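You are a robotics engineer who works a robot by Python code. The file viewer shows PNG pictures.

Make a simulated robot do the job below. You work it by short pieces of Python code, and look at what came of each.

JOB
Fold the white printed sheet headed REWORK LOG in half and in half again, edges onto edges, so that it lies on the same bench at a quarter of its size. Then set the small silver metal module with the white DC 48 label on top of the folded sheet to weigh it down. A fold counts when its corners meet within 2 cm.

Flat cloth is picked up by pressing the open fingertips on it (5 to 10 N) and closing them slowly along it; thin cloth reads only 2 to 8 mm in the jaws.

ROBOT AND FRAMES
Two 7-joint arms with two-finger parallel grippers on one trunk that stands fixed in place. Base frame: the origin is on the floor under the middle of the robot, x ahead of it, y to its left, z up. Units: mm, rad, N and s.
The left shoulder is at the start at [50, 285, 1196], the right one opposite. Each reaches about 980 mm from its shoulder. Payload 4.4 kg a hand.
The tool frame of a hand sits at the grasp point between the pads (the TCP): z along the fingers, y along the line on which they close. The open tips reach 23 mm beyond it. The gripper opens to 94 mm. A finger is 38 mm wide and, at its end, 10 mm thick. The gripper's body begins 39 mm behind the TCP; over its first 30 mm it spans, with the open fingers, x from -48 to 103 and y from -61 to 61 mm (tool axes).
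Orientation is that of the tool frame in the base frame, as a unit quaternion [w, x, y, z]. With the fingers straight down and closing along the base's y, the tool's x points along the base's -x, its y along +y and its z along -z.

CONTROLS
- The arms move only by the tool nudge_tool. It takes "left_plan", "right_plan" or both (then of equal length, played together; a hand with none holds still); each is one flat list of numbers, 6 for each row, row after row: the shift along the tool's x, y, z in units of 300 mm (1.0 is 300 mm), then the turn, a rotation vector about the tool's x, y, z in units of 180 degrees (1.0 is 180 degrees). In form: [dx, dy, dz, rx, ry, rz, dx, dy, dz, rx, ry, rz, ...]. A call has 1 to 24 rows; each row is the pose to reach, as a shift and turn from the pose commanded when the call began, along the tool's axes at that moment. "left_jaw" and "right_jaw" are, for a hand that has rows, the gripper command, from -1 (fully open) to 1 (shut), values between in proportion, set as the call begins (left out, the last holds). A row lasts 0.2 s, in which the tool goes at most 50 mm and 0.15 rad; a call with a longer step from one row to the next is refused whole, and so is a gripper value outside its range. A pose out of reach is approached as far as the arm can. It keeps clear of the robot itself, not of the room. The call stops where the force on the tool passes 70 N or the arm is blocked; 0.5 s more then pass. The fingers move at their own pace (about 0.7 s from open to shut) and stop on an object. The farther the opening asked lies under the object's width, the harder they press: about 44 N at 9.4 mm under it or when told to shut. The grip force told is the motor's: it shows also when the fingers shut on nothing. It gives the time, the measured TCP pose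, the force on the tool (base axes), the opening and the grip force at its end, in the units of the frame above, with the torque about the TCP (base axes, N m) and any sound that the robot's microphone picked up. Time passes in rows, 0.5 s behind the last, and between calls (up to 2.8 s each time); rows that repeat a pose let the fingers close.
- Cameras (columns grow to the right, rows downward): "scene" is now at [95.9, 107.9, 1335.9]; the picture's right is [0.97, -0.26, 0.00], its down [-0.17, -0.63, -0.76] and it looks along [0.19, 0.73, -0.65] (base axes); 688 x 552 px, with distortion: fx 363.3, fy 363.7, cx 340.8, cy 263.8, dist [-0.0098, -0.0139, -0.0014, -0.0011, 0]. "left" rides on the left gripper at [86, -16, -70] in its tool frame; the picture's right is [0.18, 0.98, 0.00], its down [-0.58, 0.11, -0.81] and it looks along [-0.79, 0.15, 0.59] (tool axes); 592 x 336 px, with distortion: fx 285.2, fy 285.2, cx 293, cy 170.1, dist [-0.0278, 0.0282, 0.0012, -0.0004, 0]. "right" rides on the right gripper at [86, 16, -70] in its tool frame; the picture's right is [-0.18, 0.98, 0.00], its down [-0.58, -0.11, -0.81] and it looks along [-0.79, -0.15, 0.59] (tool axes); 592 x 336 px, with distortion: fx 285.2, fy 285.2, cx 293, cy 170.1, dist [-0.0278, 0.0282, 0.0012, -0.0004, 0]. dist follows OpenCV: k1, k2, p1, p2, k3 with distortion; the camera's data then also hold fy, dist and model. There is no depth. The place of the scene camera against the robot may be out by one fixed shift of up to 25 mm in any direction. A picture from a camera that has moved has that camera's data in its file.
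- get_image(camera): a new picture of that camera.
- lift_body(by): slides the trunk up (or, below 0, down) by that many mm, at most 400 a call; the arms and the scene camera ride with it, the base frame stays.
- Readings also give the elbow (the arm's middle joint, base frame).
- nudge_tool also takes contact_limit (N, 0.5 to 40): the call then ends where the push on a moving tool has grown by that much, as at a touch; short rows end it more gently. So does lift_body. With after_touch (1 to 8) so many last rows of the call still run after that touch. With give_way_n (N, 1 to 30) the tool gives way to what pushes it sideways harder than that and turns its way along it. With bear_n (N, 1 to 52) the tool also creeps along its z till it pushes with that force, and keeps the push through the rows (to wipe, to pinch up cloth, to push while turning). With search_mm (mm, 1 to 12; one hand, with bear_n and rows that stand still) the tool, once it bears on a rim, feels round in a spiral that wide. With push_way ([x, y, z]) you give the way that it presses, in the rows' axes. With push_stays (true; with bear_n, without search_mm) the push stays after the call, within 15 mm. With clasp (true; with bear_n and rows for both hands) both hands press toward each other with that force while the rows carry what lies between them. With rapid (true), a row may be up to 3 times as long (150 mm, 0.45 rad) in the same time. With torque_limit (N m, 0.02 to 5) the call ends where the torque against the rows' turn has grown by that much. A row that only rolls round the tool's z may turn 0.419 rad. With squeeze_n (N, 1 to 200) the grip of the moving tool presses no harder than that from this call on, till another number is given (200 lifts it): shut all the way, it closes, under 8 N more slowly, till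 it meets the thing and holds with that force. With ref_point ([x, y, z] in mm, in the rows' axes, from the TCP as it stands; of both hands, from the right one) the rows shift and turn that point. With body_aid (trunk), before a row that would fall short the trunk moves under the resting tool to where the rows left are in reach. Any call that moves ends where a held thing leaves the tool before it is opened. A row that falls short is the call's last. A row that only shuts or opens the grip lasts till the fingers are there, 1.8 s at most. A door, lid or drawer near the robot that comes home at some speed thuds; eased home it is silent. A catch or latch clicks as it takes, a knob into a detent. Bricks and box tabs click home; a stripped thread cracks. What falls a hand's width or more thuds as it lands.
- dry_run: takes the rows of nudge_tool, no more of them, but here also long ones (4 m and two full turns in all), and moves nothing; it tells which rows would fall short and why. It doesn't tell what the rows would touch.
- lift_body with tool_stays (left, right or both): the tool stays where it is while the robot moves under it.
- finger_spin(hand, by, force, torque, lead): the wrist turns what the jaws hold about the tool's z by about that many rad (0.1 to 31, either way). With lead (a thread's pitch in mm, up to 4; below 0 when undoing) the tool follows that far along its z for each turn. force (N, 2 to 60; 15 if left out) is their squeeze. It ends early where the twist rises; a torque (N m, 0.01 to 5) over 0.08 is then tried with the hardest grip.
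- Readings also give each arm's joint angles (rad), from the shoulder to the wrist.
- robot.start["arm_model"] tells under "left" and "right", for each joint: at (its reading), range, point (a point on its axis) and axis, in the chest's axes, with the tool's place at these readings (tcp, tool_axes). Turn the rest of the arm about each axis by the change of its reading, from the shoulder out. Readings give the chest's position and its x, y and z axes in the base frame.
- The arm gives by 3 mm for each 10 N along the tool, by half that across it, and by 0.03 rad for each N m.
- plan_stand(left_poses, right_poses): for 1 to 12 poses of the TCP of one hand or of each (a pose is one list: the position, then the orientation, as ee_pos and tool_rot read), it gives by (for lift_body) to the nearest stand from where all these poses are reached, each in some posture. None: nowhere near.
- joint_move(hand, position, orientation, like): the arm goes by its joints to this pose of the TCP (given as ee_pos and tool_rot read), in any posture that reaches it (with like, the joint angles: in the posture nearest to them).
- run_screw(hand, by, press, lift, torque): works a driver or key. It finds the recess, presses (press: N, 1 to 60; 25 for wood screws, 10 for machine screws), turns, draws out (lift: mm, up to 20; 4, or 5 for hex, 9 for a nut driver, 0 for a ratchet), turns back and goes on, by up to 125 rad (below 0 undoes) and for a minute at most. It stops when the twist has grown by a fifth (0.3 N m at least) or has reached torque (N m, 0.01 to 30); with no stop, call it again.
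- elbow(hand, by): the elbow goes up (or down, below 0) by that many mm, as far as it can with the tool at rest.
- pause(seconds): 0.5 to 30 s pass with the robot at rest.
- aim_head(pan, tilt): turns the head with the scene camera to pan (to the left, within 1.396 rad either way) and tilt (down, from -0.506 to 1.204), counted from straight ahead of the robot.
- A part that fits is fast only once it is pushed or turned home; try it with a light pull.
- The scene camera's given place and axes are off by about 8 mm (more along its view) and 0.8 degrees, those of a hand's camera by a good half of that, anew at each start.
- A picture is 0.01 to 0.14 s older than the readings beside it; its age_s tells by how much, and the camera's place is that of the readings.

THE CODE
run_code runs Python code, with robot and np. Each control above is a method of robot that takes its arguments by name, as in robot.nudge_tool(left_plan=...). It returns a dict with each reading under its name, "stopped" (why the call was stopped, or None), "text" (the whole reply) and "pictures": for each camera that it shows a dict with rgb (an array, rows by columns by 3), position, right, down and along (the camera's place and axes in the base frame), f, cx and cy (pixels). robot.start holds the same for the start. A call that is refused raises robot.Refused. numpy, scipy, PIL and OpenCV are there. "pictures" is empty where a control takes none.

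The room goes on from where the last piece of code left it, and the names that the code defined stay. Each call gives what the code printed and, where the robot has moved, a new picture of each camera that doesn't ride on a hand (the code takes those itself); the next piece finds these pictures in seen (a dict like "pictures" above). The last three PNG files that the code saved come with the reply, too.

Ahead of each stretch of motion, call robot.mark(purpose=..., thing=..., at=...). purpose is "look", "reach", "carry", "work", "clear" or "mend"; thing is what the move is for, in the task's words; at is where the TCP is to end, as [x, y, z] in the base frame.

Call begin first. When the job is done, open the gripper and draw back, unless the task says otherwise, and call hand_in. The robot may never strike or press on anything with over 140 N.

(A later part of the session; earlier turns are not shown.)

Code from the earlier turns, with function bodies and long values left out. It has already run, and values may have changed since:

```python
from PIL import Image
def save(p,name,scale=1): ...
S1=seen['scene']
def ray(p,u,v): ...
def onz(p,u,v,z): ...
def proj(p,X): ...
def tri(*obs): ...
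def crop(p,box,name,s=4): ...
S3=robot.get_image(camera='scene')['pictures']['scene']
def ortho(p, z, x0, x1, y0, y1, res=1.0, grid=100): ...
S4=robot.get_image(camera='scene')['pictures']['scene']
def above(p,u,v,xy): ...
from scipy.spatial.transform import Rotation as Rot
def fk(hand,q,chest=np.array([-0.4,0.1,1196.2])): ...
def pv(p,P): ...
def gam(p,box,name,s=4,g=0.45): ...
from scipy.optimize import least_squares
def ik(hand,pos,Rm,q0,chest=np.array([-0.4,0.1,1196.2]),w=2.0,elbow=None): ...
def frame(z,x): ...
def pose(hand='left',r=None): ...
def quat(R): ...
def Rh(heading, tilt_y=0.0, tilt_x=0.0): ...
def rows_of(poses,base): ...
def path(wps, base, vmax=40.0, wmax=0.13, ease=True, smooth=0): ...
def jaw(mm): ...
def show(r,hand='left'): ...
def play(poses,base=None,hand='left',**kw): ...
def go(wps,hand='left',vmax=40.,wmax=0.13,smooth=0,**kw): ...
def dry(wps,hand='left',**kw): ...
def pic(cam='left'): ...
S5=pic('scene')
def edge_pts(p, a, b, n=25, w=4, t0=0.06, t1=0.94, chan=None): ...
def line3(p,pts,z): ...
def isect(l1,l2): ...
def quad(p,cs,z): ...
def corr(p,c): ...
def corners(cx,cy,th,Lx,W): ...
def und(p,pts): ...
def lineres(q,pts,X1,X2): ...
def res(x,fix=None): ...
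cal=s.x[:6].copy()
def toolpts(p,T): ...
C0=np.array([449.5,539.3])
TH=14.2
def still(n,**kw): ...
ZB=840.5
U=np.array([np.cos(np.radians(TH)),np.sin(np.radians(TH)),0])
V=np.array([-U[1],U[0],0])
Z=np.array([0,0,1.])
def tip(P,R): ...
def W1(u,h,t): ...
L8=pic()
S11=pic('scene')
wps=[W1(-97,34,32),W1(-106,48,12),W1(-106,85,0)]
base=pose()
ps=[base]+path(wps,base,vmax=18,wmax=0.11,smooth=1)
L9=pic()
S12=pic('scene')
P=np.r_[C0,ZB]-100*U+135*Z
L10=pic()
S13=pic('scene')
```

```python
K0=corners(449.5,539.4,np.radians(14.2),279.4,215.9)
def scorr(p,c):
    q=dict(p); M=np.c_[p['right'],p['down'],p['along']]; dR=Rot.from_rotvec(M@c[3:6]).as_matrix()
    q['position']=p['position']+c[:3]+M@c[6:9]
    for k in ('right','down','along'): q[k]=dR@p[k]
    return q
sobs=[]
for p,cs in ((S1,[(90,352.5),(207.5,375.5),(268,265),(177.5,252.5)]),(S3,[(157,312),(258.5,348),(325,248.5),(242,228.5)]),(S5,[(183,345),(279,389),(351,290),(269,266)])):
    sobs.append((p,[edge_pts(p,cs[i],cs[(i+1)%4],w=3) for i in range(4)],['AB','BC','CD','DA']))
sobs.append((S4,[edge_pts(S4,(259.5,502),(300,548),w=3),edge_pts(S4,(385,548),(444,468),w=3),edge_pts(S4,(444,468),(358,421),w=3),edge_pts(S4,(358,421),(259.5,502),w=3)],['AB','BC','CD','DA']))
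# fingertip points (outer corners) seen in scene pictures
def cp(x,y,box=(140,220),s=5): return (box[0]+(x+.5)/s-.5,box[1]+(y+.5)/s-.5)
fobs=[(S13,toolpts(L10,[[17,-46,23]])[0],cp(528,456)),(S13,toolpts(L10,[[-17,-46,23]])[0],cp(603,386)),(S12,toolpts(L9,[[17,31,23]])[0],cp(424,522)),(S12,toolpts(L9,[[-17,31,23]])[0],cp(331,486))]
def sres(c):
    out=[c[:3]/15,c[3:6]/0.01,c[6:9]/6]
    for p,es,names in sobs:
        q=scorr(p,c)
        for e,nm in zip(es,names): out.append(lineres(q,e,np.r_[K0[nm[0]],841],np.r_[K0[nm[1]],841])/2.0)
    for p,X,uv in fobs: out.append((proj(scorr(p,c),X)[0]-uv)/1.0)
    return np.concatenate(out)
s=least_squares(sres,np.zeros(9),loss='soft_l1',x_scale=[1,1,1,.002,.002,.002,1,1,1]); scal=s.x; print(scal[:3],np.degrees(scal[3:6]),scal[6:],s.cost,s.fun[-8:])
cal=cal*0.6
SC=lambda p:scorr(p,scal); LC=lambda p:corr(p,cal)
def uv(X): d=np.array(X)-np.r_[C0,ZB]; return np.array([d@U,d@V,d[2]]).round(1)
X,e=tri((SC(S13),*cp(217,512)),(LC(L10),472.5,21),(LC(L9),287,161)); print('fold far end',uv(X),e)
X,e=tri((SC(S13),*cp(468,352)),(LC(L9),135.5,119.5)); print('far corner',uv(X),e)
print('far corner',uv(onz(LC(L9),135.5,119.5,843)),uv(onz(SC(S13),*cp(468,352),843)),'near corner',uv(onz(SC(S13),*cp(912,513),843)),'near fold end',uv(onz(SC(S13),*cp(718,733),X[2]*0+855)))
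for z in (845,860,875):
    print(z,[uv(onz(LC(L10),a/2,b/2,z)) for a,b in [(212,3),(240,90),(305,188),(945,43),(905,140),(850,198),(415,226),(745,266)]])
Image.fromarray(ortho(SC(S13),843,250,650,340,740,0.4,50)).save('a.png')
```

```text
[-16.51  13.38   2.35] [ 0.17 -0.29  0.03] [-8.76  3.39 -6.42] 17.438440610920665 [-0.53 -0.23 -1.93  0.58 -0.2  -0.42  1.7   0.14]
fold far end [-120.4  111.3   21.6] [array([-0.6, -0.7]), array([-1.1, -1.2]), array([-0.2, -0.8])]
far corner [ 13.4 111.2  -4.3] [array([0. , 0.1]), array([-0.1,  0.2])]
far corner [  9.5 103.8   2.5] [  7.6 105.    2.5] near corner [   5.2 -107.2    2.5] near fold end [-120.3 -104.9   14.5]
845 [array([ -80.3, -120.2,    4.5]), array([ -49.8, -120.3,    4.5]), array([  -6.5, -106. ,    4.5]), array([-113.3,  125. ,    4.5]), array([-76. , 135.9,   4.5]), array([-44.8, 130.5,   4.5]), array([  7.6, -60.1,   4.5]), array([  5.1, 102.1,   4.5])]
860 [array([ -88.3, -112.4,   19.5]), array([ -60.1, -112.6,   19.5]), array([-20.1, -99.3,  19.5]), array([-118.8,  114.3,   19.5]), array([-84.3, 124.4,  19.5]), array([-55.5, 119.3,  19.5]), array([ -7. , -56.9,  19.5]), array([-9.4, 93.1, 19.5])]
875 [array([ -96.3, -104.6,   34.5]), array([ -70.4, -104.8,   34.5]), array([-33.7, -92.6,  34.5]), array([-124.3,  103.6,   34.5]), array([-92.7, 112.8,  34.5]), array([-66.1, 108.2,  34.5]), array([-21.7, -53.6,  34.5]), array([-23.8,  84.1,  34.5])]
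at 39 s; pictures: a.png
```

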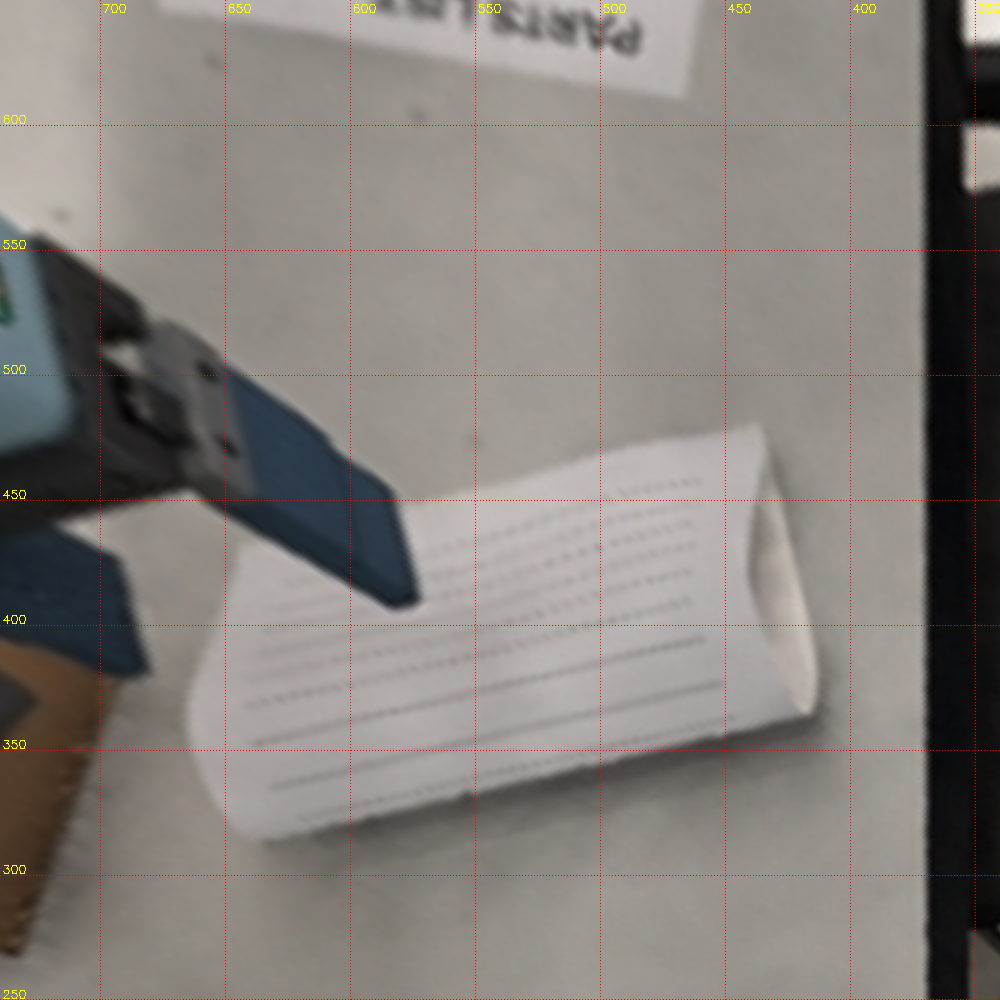

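```python
def PT(u,v,h): return np.r_[C0,ZB]+u*U+v*V+h*Z
R2=Rh(14.0)
robot.mark(purpose='work',thing='REWORK LOG sheet: crease the first fold',at=[float(x) for x in PT(-112,1,25)])
go([(PT(-106,1,66),R2),(PT(-112,1,31),R2)],vmax=22)
play([(PT(-112,1,h),R2) for h in np.arange(29,17,-1.5)],contact_limit=5)
still(3,bear_n=22)
L11=pic(); save(L11,'l11.png',2); S14=pic('scene'); crop(S14,(140,220,360,400),'a.png',5)
```

```text
t 40.6 stopped None pos [339.9, 512.1, 869.5] F [-0.1, -0.9, -0.2] T [0.0, -0.04, -0.03] open 75.6 grip 0.0 elbow [25.7, 706.3, 1180.7] q [1.185, 1.686, -1.628, 2.238, 1.319, -1.204, 0.84] chest z 1172.4
  > left joints allow a turn about the tool's z of: [3.84, -2.094]
t 42.9 stopped stopped in row 8 (left hand): the force on the tool changed by as much as was asked; the commanded pose now lies on the row's line, as far along as the tool got pos [343.1, 513.3, 863.5] F [-0.5, -0.2, 0.5] T [0.04, 0.04, 0.03] open 75.6 grip 0.1 elbow [28.9, 704.9, 1181.9] q [1.175, 1.677, -1.634, 2.227, 1.314, -1.183, 0.848] chest z 1172.3
  > left joints allow a turn about the tool's z of: [3.84, -2.094]
  > stopped in row 8 (left hand): the force on the tool changed by as much as was asked; the commanded pose now lies on the row's line, as far along as the tool got
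t 43.7 stopped None pos [343.0, 513.3, 863.3] F [0.6, 2.5, 20.9] T [0.17, 0.15, 0.0] open 75.6 grip 0.8 elbow [28.4, 704.2, 1182.2] q [1.169, 1.676, -1.632, 2.222, 1.309, -1.178, 0.848] chest z 1172.2
  > left joints allow a turn about the tool's z of: [3.84, -2.094]
at 44 s; pictures: scene, l11.png, a.png
```

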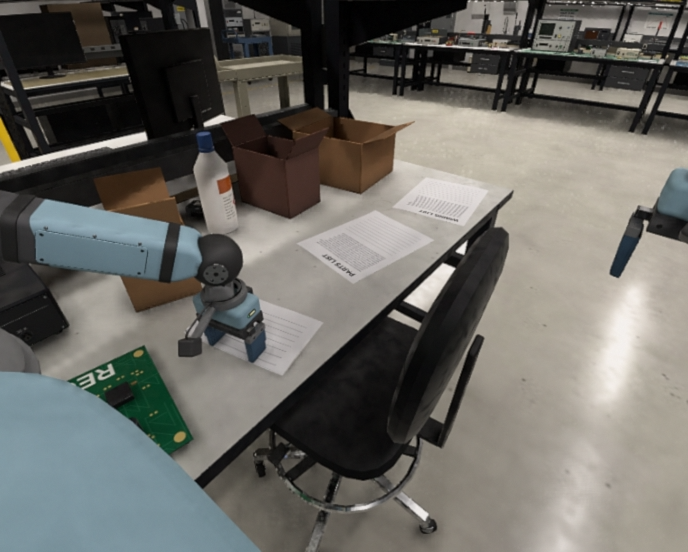

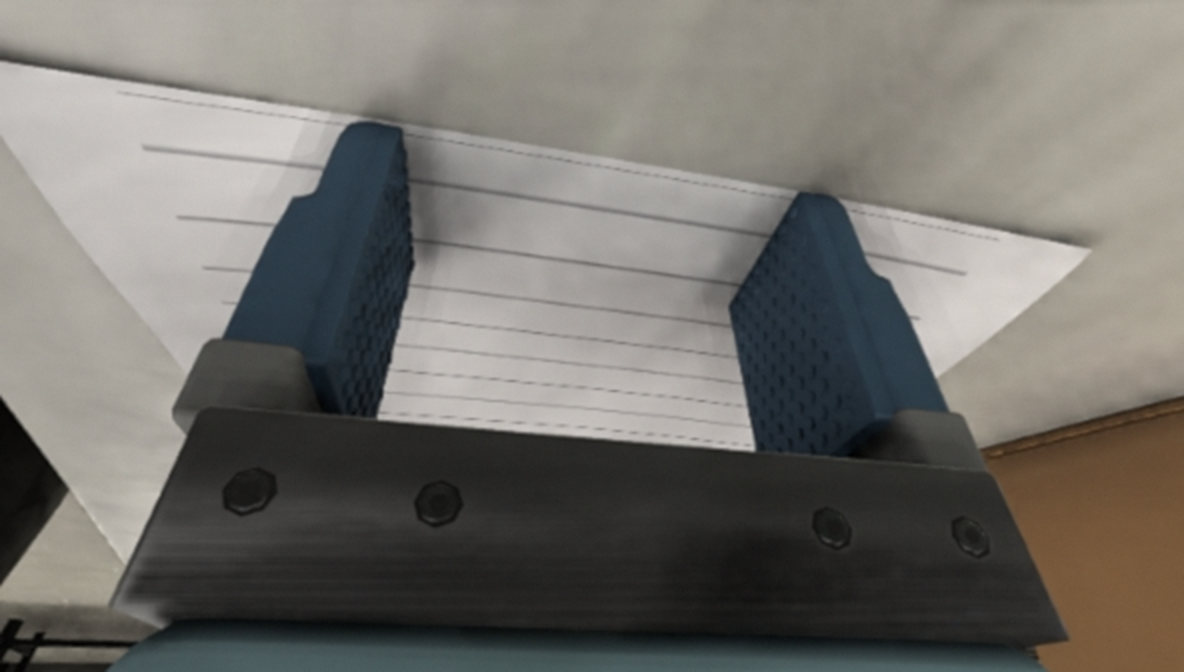

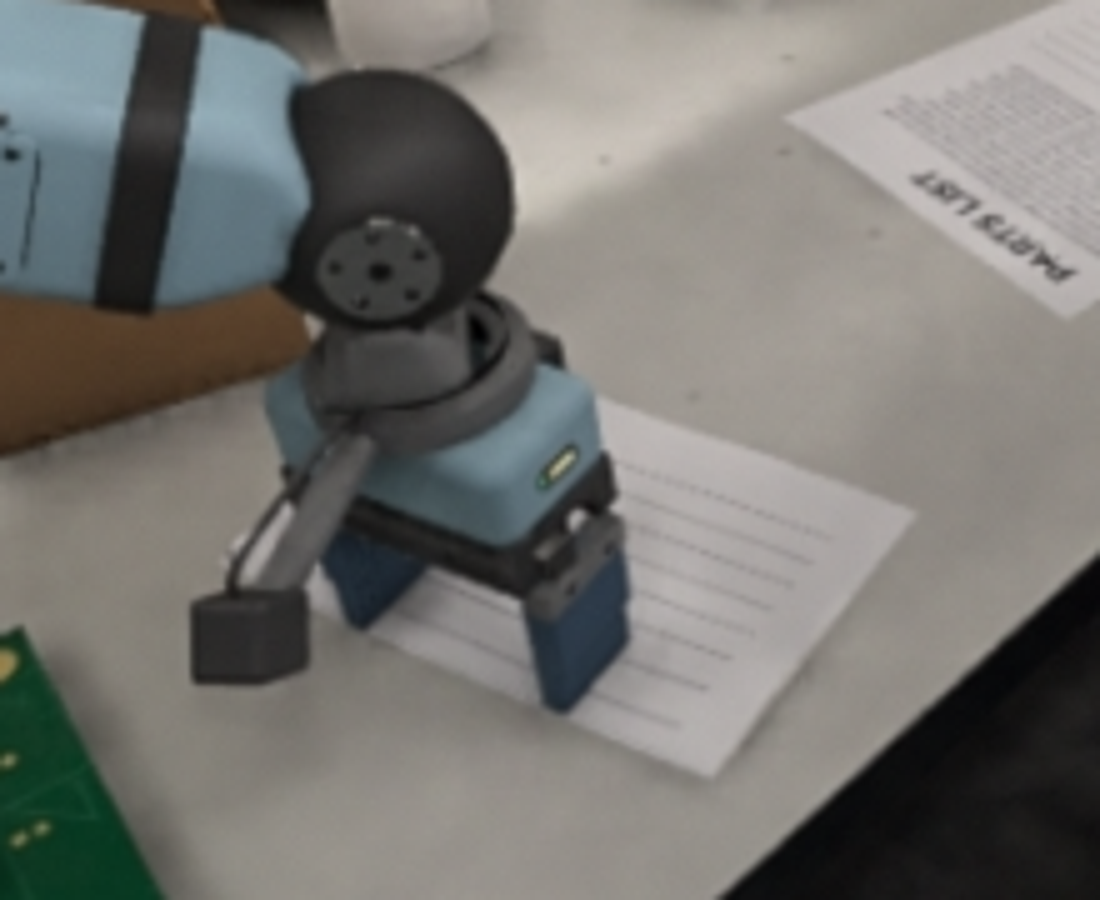

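```python
q=LC(L11)
lf=line3(q,np.r_[edge_pts(L11,(0,30),(165,56),w=3),edge_pts(L11,(425,101),(545,124),w=3)],842)
ll=line3(q,edge_pts(L11,(2,70),(90,183),w=3),842); lr=line3(q,edge_pts(L11,(545,125),(472,187),w=3),842)
a_,b_=isect(lf,ll),isect(lf,lr); print(uv(np.r_[a_,842]),uv(np.r_[b_,842]),np.linalg.norm(a_-b_),[np.degrees(np.arctan(l[1][1]/l[1][0])).round(2) for l in (lf,ll,lr)], 'mid',uv(np.r_[(a_+b_)/2,842]),'tcp',uv(pose()[0]))
robot.mark(purpose='reach',thing='REWORK LOG sheet: second fold',at=[float(x) for x in PT(-96,1,66)])
go([(PT(-110,1,45),R2),(PT(-98,1,68),R2)],vmax=15,smooth=1)
L12=pic(); save(L12,'l12.png',2); S15=pic('scene'); crop(S15,(140,220,360,400),'a.png',5)
```

```text
[-129.3 -110.4    1.5] [-127.4  112.4    1.5] 222.79872841537986 [np.float64(-76.31), np.float64(16.15), np.float64(16.65)] mid [-128.3    1.     1.5] tcp [-109.6    0.9   22.8]
t 45.2 stopped None pos [354.0, 516.9, 901.3] F [-0.4, -0.9, -0.3] T [0.0, 0.02, -0.01] open 75.6 grip 0.1 elbow [24.0, 705.3, 1183.8] q [1.208, 1.691, -1.55, 2.227, 1.398, -1.276, 0.801] chest z 1172.6
  > left joints allow a turn about the tool's z of: [3.665, -2.094]
at 45 s; pictures: scene, l12.png, a.png
```

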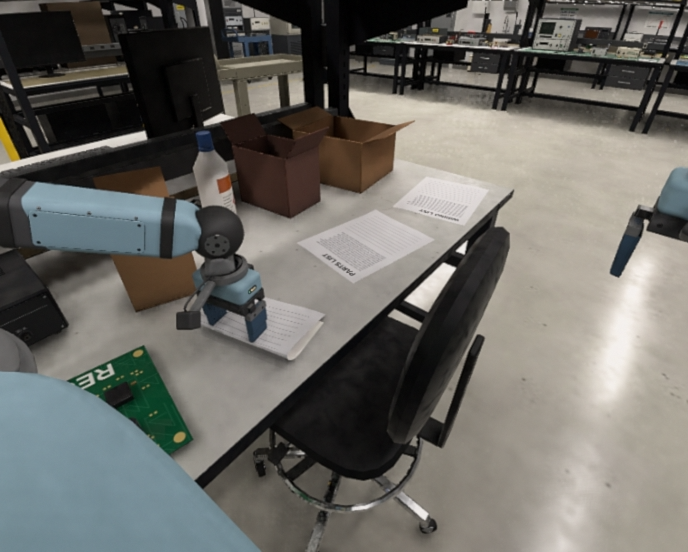

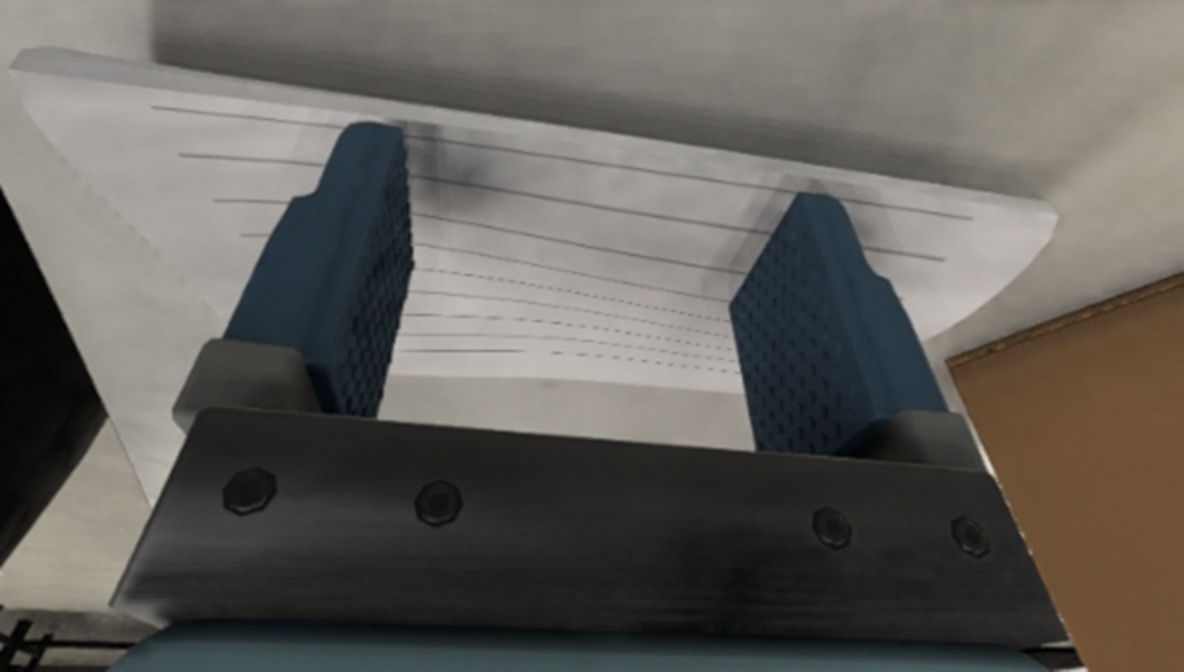

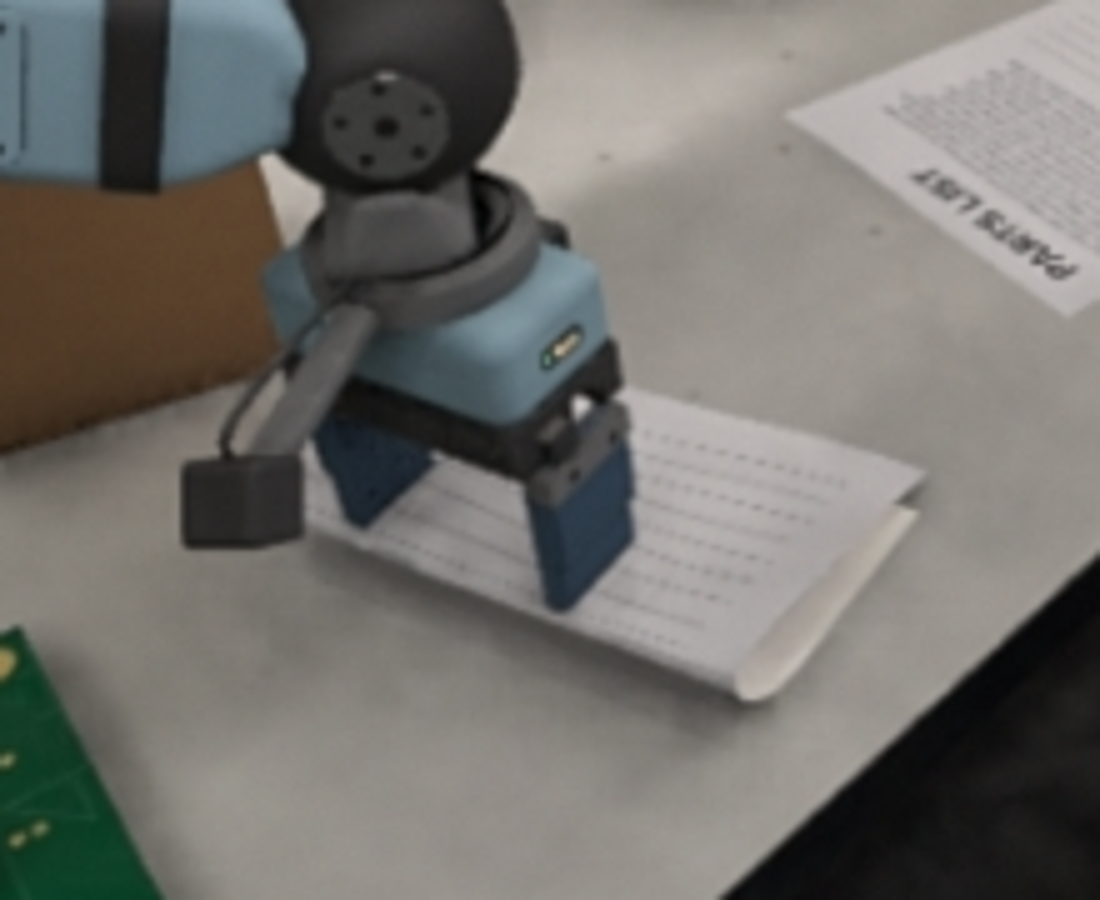

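```python
gam(L9,(0,185,90,285),'a.png',9,0.5); gam(L8,(100,140,190,215),'b.png',10,0.5); gam(S15,(165,125,255,245),'c.png',8,0.5)
print('box corners',onz(LC(L10),441.5,121,841),onz(SC(S13),202,289,841),onz(SC(S13),135.5,311,841))
print('bottle', onz(SC(S13),224,233,841))
for zc in (1172,1100,1030):
  ch=np.array([-0.4,0.1,zc])
  for x in (300,350,400,450):
    best=None
    for tl in (45,55,65):
      for hd in (60,75,90,105):
        for roll in (0,180):
          t=np.radians(tl);h=np.radians(hd); zd=np.array([np.sin(t)*np.cos(h),np.sin(t)*np.sin(h),-np.cos(t)])
          Rm=frame(zd,[0,0,1 if roll==0 else -1])
          if roll: continue
          q,e=ik('right',np.array([x,405,855.])-23*zd,Rm,[1.0,-0.3,-1.3,1.3,0,0.3,0],ch,w=0.5)
          if best is None or e<best[0]: best=(e,tl,hd,q,fk('right',q,ch)[2][[3,5]].round().ravel())
    print(zc,x,round(best[0],1),best[1:])
```

```text
box corners [389.82 694.2  841.  ] [391.87 698.43 841.  ] [268.94 738.42 841.  ]
bottle [559.53 859.04 841.  ]
1172 300 0.0 (65, 75, array([ 1.24, -0.38, -1.96,  1.54,  0.07, -0.7 , -1.69]), array([ 409., -111., 1040.,  257.,  243.,  933.]))
1172 350 0.0 (65, 105, array([ 1.33, -0.33, -1.95,  1.31, -0.89,  0.14, -0.89]), array([ 428., -132., 1071.,  393.,  243.,  933.]))
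1172 400 0.0 (55, 105, array([ 1.44, -0.38, -1.99,  1.19, -0.85,  0.3 , -0.82]), array([ 428., -112., 1113.,  439.,  259.,  961.]))
1172 450 0.0 (55, 105, array([ 1.37, -0.37, -1.9 ,  1.05, -0.83,  0.45, -0.95]), array([ 425., -116., 1087.,  489.,  259.,  961.]))
1100 300 0.0 (55, 90, array([ 1.13, -0.32, -1.62,  1.57, -2.36,  0.76,  0.46]), array([ 404., -132.,  934.,  300.,  253.,  961.]))
1100 350 0.0 (65, 105, array([ 1.52, -0.33, -1.94,  1.41, -0.82,  0.11, -0.78]), array([ 439., -130., 1071.,  393.,  243.,  933.]))
1100 400 0.0 (55, 105, array([ 1.59, -0.37, -1.95,  1.27, -0.82,  0.32, -0.72]), array([ 435., -117., 1100.,  439.,  259.,  961.]))
1100 450 0.0 (55, 105, array([ 1.51, -0.35, -1.87,  1.14, -0.82,  0.46, -0.84]), array([ 437., -123., 1070.,  489.,  259.,  961.]))
1030 300 0.0 (55, 90, array([ 1.32, -0.34, -1.58,  1.61, -2.24,  0.77,  0.55]), array([ 427., -125.,  935.,  300.,  253.,  961.]))
1030 350 0.0 (65, 105, array([ 1.67, -0.32, -1.89,  1.46, -0.77,  0.13, -0.69]), array([ 440., -133., 1063.,  393.,  243.,  933.]))
1030 400 0.0 (65, 105, array([ 1.56, -0.29, -1.8 ,  1.35, -0.82,  0.28, -0.77]), array([ 447., -147., 1022.,  443.,  243.,  933.]))
1030 450 0.0 (55, 105, array([ 1.63, -0.33, -1.82,  1.19, -0.8 ,  0.49, -0.75]), array([ 440., -129., 1048.,  489.,  259.,  961.]))
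at 45 s; pictures: a.png, b.png, c.png
```

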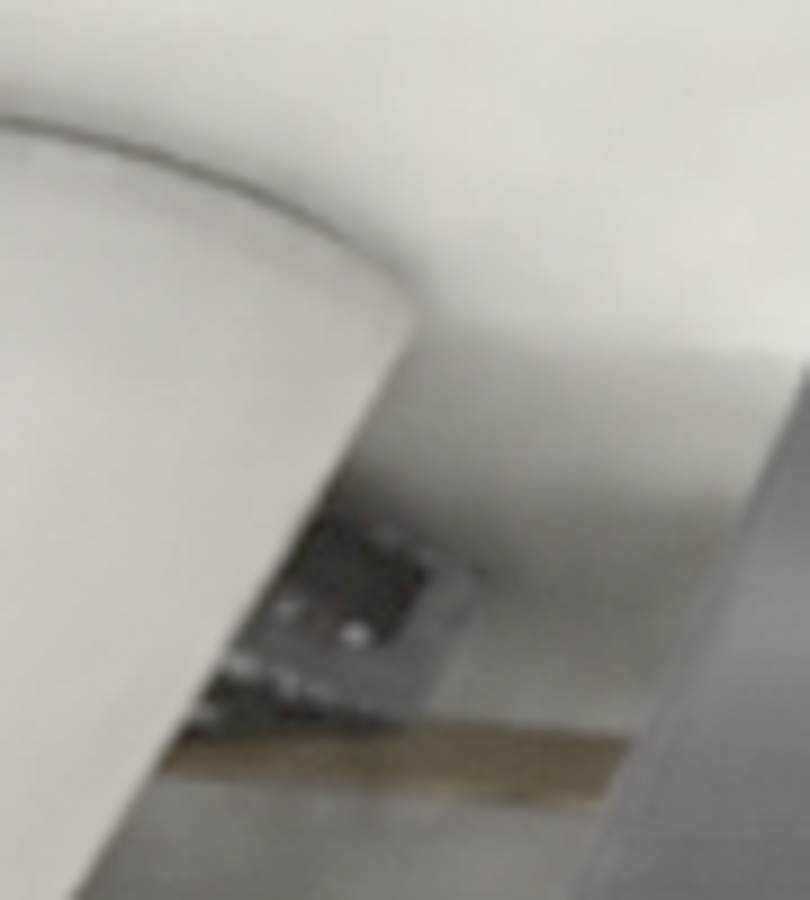

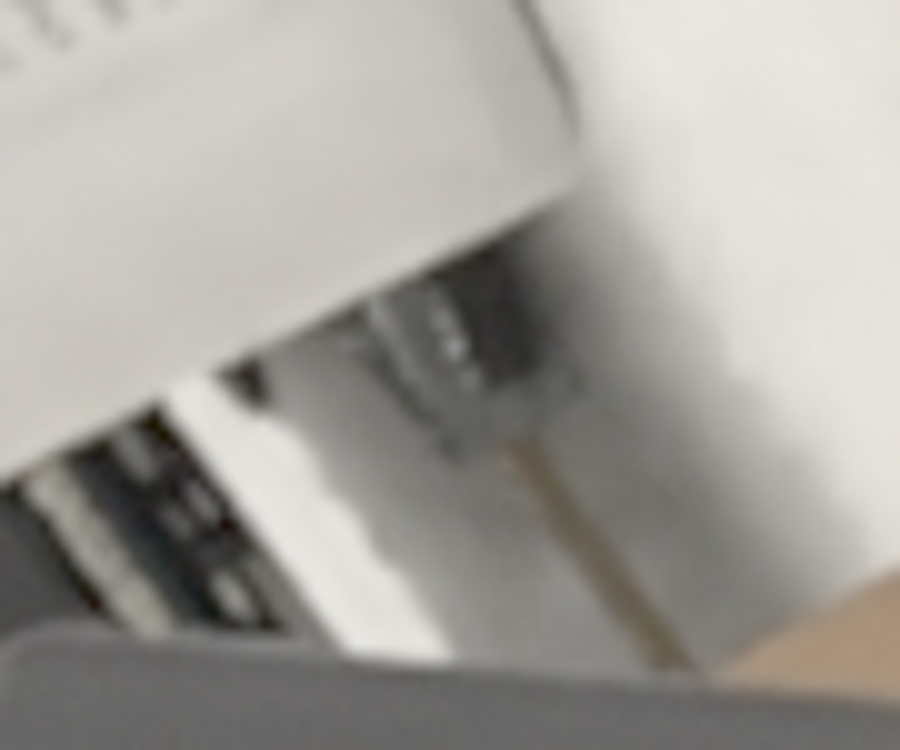

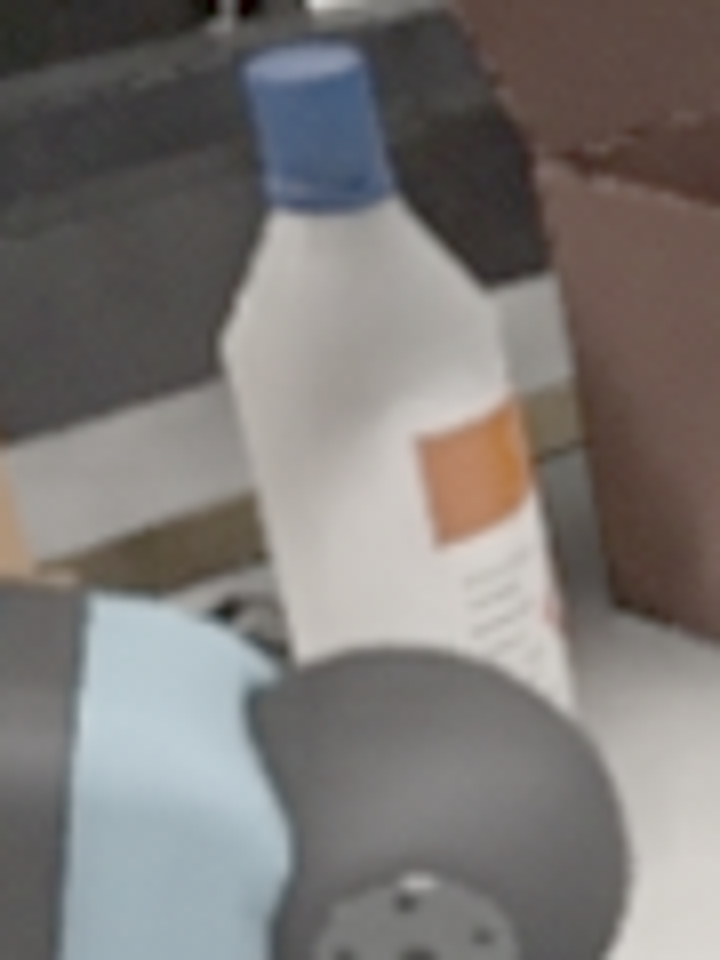

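```python
R2=Rh(13.8)
robot.mark(purpose='work',thing='REWORK LOG sheet: second fold',at=[float(x) for x in PT(-110,1,23)])
go([(PT(-109,1,45),R2),(PT(-110,1,28),R2)],vmax=15,smooth=1)
play([(PT(-110,1,h),R2) for h in np.arange(26,17,-1.5)],contact_limit=4)
still(3,bear_n=8)
L13=pic(); S16=pic('scene'); crop(S16,(140,220,360,400),'b.png',4)
print(uv(pose()[0]), uv(onz(SC(S16),*cp(912,513),843)))
```

```text
t 46.5 stopped None pos [341.8, 512.6, 866.2] F [-0.6, -0.1, 0.1] T [-0.01, 0.0, -0.02] open 75.6 grip 0.1 elbow [28.0, 702.6, 1180.8] q [1.148, 1.679, -1.6, 2.227, 1.325, -1.189, 0.834] chest z 1172.6
  > left joints allow a turn about the tool's z of: [3.84, -2.094]
t 48.2 stopped stopped in row 6 (left hand): the force on the tool changed by as much as was asked; the commanded pose now lies on the row's line, as far along as the tool got pos [344.5, 513.1, 864.5] F [-0.1, -0.1, 0.5] T [0.02, 0.0, -0.02] open 75.6 grip 0.1 elbow [28.0, 702.6, 1180.8] q [1.143, 1.677, -1.602, 2.225, 1.311, -1.18, 0.841] chest z 1172.5
  > left joints allow a turn about the tool's z of: [3.84, -2.094]
  > stopped in row 6 (left hand): the force on the tool changed by as much as was asked; the commanded pose now lies on the row's line, as far along as the tool got
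t 49.1 stopped None pos [344.5, 513.1, 864.3] F [-0.3, 0.2, 6.5] T [0.01, -0.03, -0.02] open 75.6 grip 0.0 elbow [29.4, 705.5, 1181.9] q [1.14, 1.676, -1.602, 2.225, 1.309, -1.178, 0.841] chest z 1171.8
  > left joints allow a turn about the tool's z of: [3.84, -2.094]
[-108.2    0.4   23.8] [   5.3 -107.1    2.5]
at 49 s; pictures: scene, b.png
```

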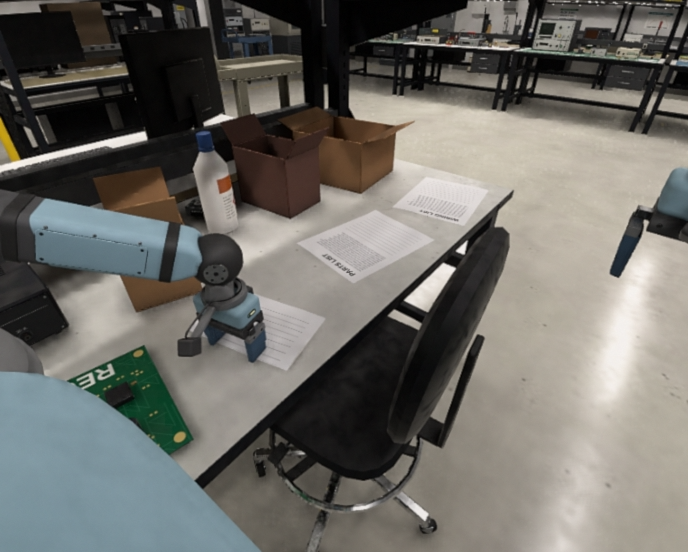

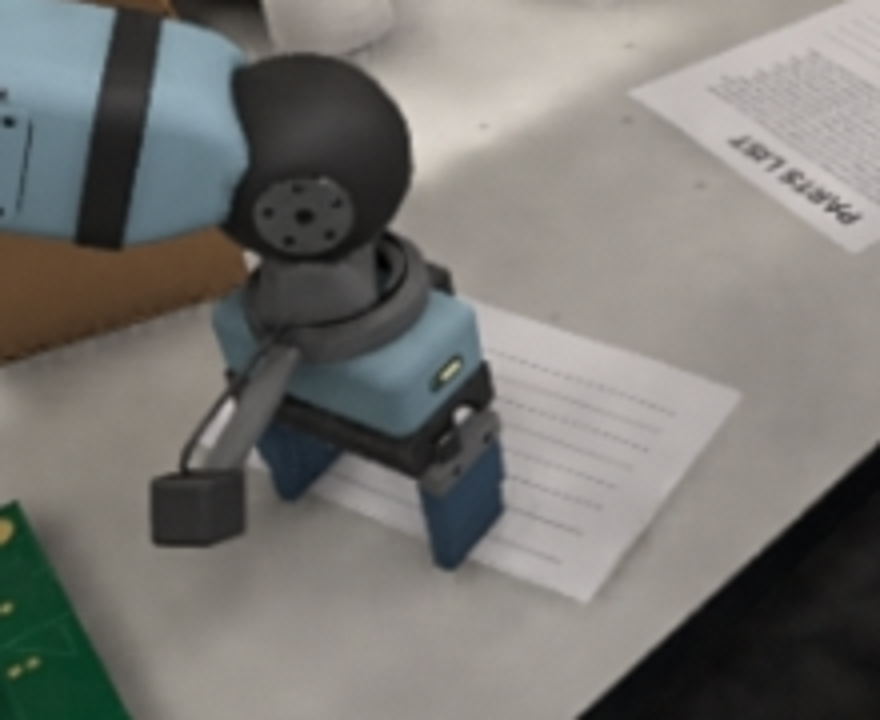

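```python
save(L13,'l13.png',2)
a=Image.fromarray(S14['rgb']).crop((230,290,340,385)).resize((660,570),Image.BICUBIC); b=Image.fromarray(S16['rgb']).crop((230,290,340,385)).resize((660,570),Image.BICUBIC)
w=Image.new('RGB',(1320,570)); w.paste(a,(0,0)); w.paste(b,(660,0)); w.save('a.png')
print(uv(onz(SC(S16),*cp(742,396,s=4),843)),uv(onz(SC(S16),*cp(587,602,s=4),843)),'before',uv(onz(SC(S14),*cp(915,514),843)),uv(onz(SC(S14),*cp(710,777),843)))
```

```text
[  16.4 -107.9    2.5] [-117.1 -107.5    2.5] before [   5.8 -108.4    2.5] [-128.6 -106.     2.5]
at 49 s; pictures: l13.png, a.png
```

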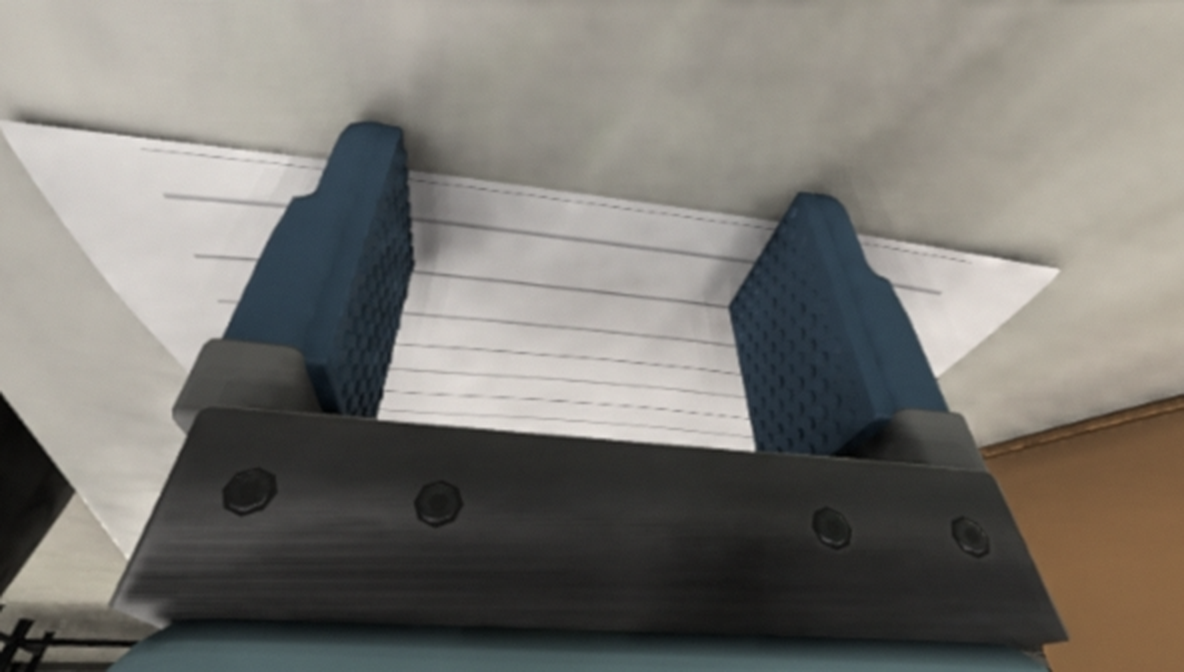

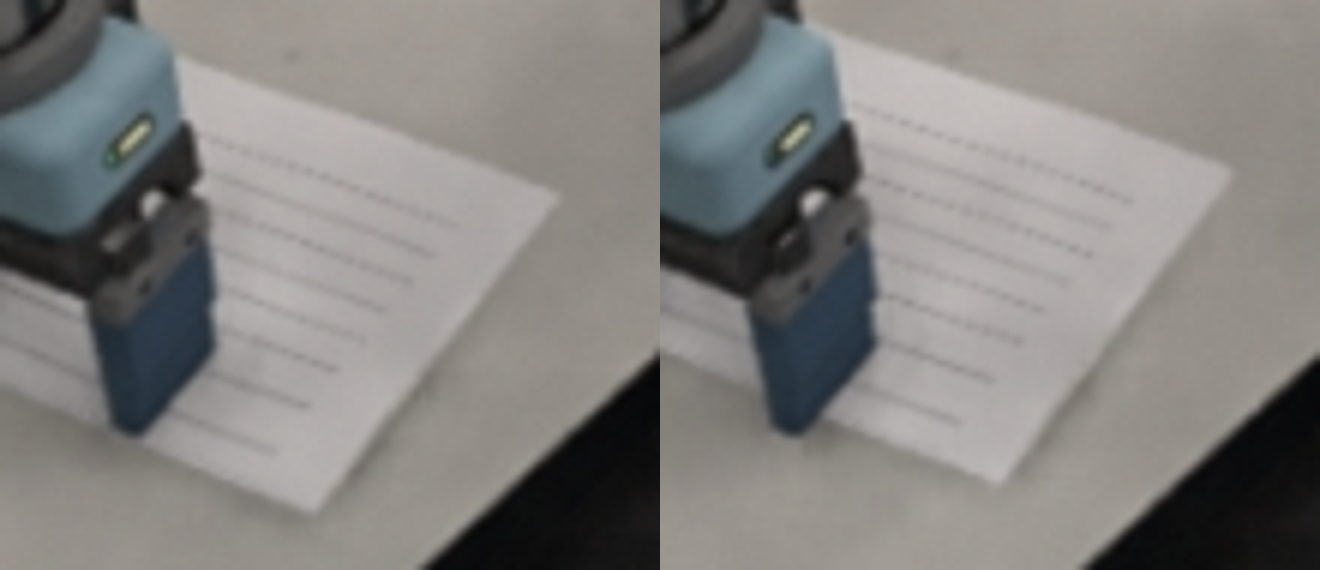

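```python
still(5,bear_n=8,squeeze_n=7,left_jaw=jaw(44))
L14=pic(); save(L14,'l14.png',2); S17=pic('scene'); crop(S17,(140,220,360,400),'a.png',5)
```

```text
t 53.0 stopped None pos [344.5, 513.1, 863.6] F [0.3, 0.5, 6.9] T [-0.07, -0.05, -0.01] open 43.4 grip 2.1 elbow [29.4, 705.5, 1181.9] q [1.134, 1.676, -1.595, 2.227, 1.307, -1.178, 0.845] chest z 1171.8
  > left joints allow a turn about the tool's z of: [3.84, -2.094]
at 53 s; pictures: scene, l14.png, a.png
```

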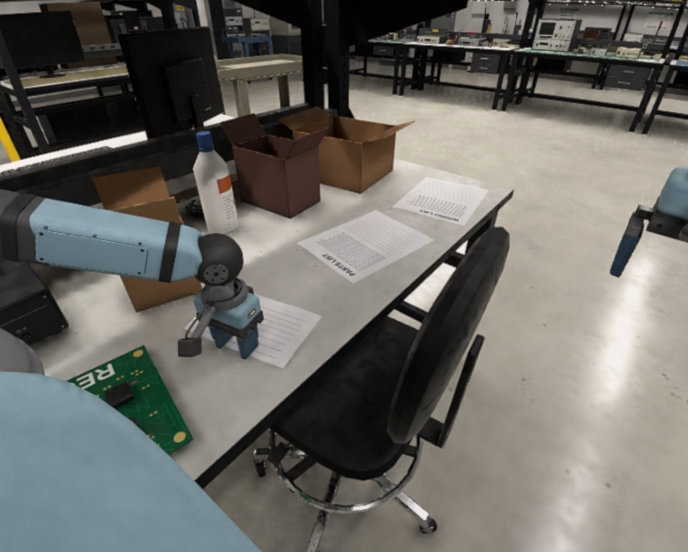

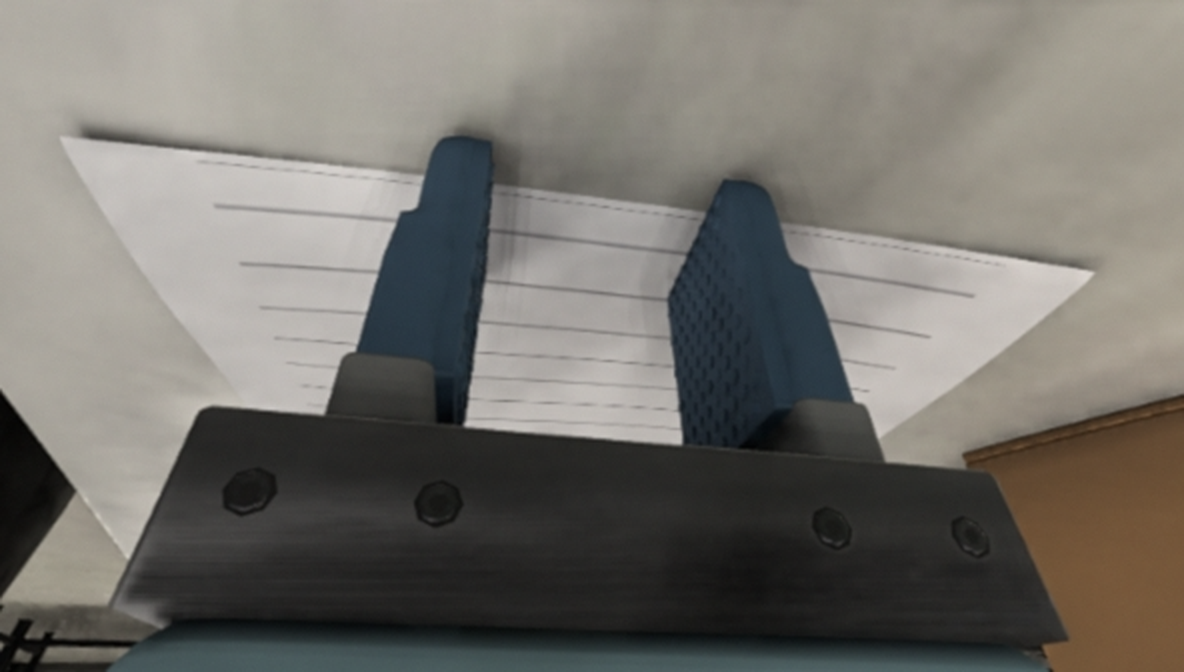

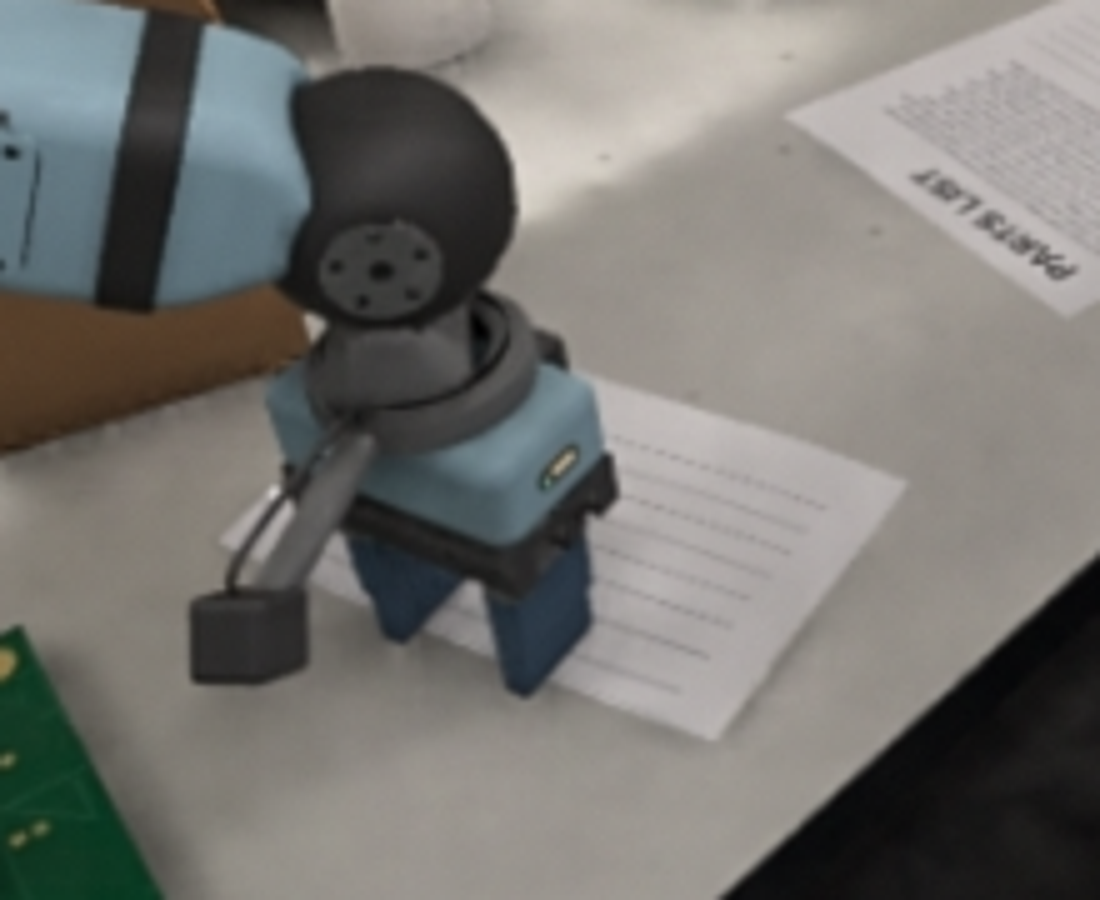

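```python
robot.mark(purpose='mend',thing='REWORK LOG sheet: second fold',at=[float(x) for x in PT(-92,10,82)])
base=pose(); p0=base[0]
play(path([(p0+[0,0,50],R2),(PT(-92,10,82),R2)],base,vmax=18),base)
L15=pic(); save(L15,'l15.png',2); S18=pic('scene'); crop(S18,(140,220,360,400),'a.png',5)
```

```text
t 54.7 stopped None pos [356.1, 526.8, 920.4] F [-0.1, 0.3, 0.3] T [-0.02, -0.02, 0.02] open 43.2 grip 0.1 elbow [11.0, 703.1, 1188.6] q [1.189, 1.712, -1.482, 2.218, 1.438, -1.309, 0.768] chest z 1171.8
  > left joints allow a turn about the tool's z of: [3.665, -2.094]
at 55 s; pictures: scene, l15.png, a.png
```

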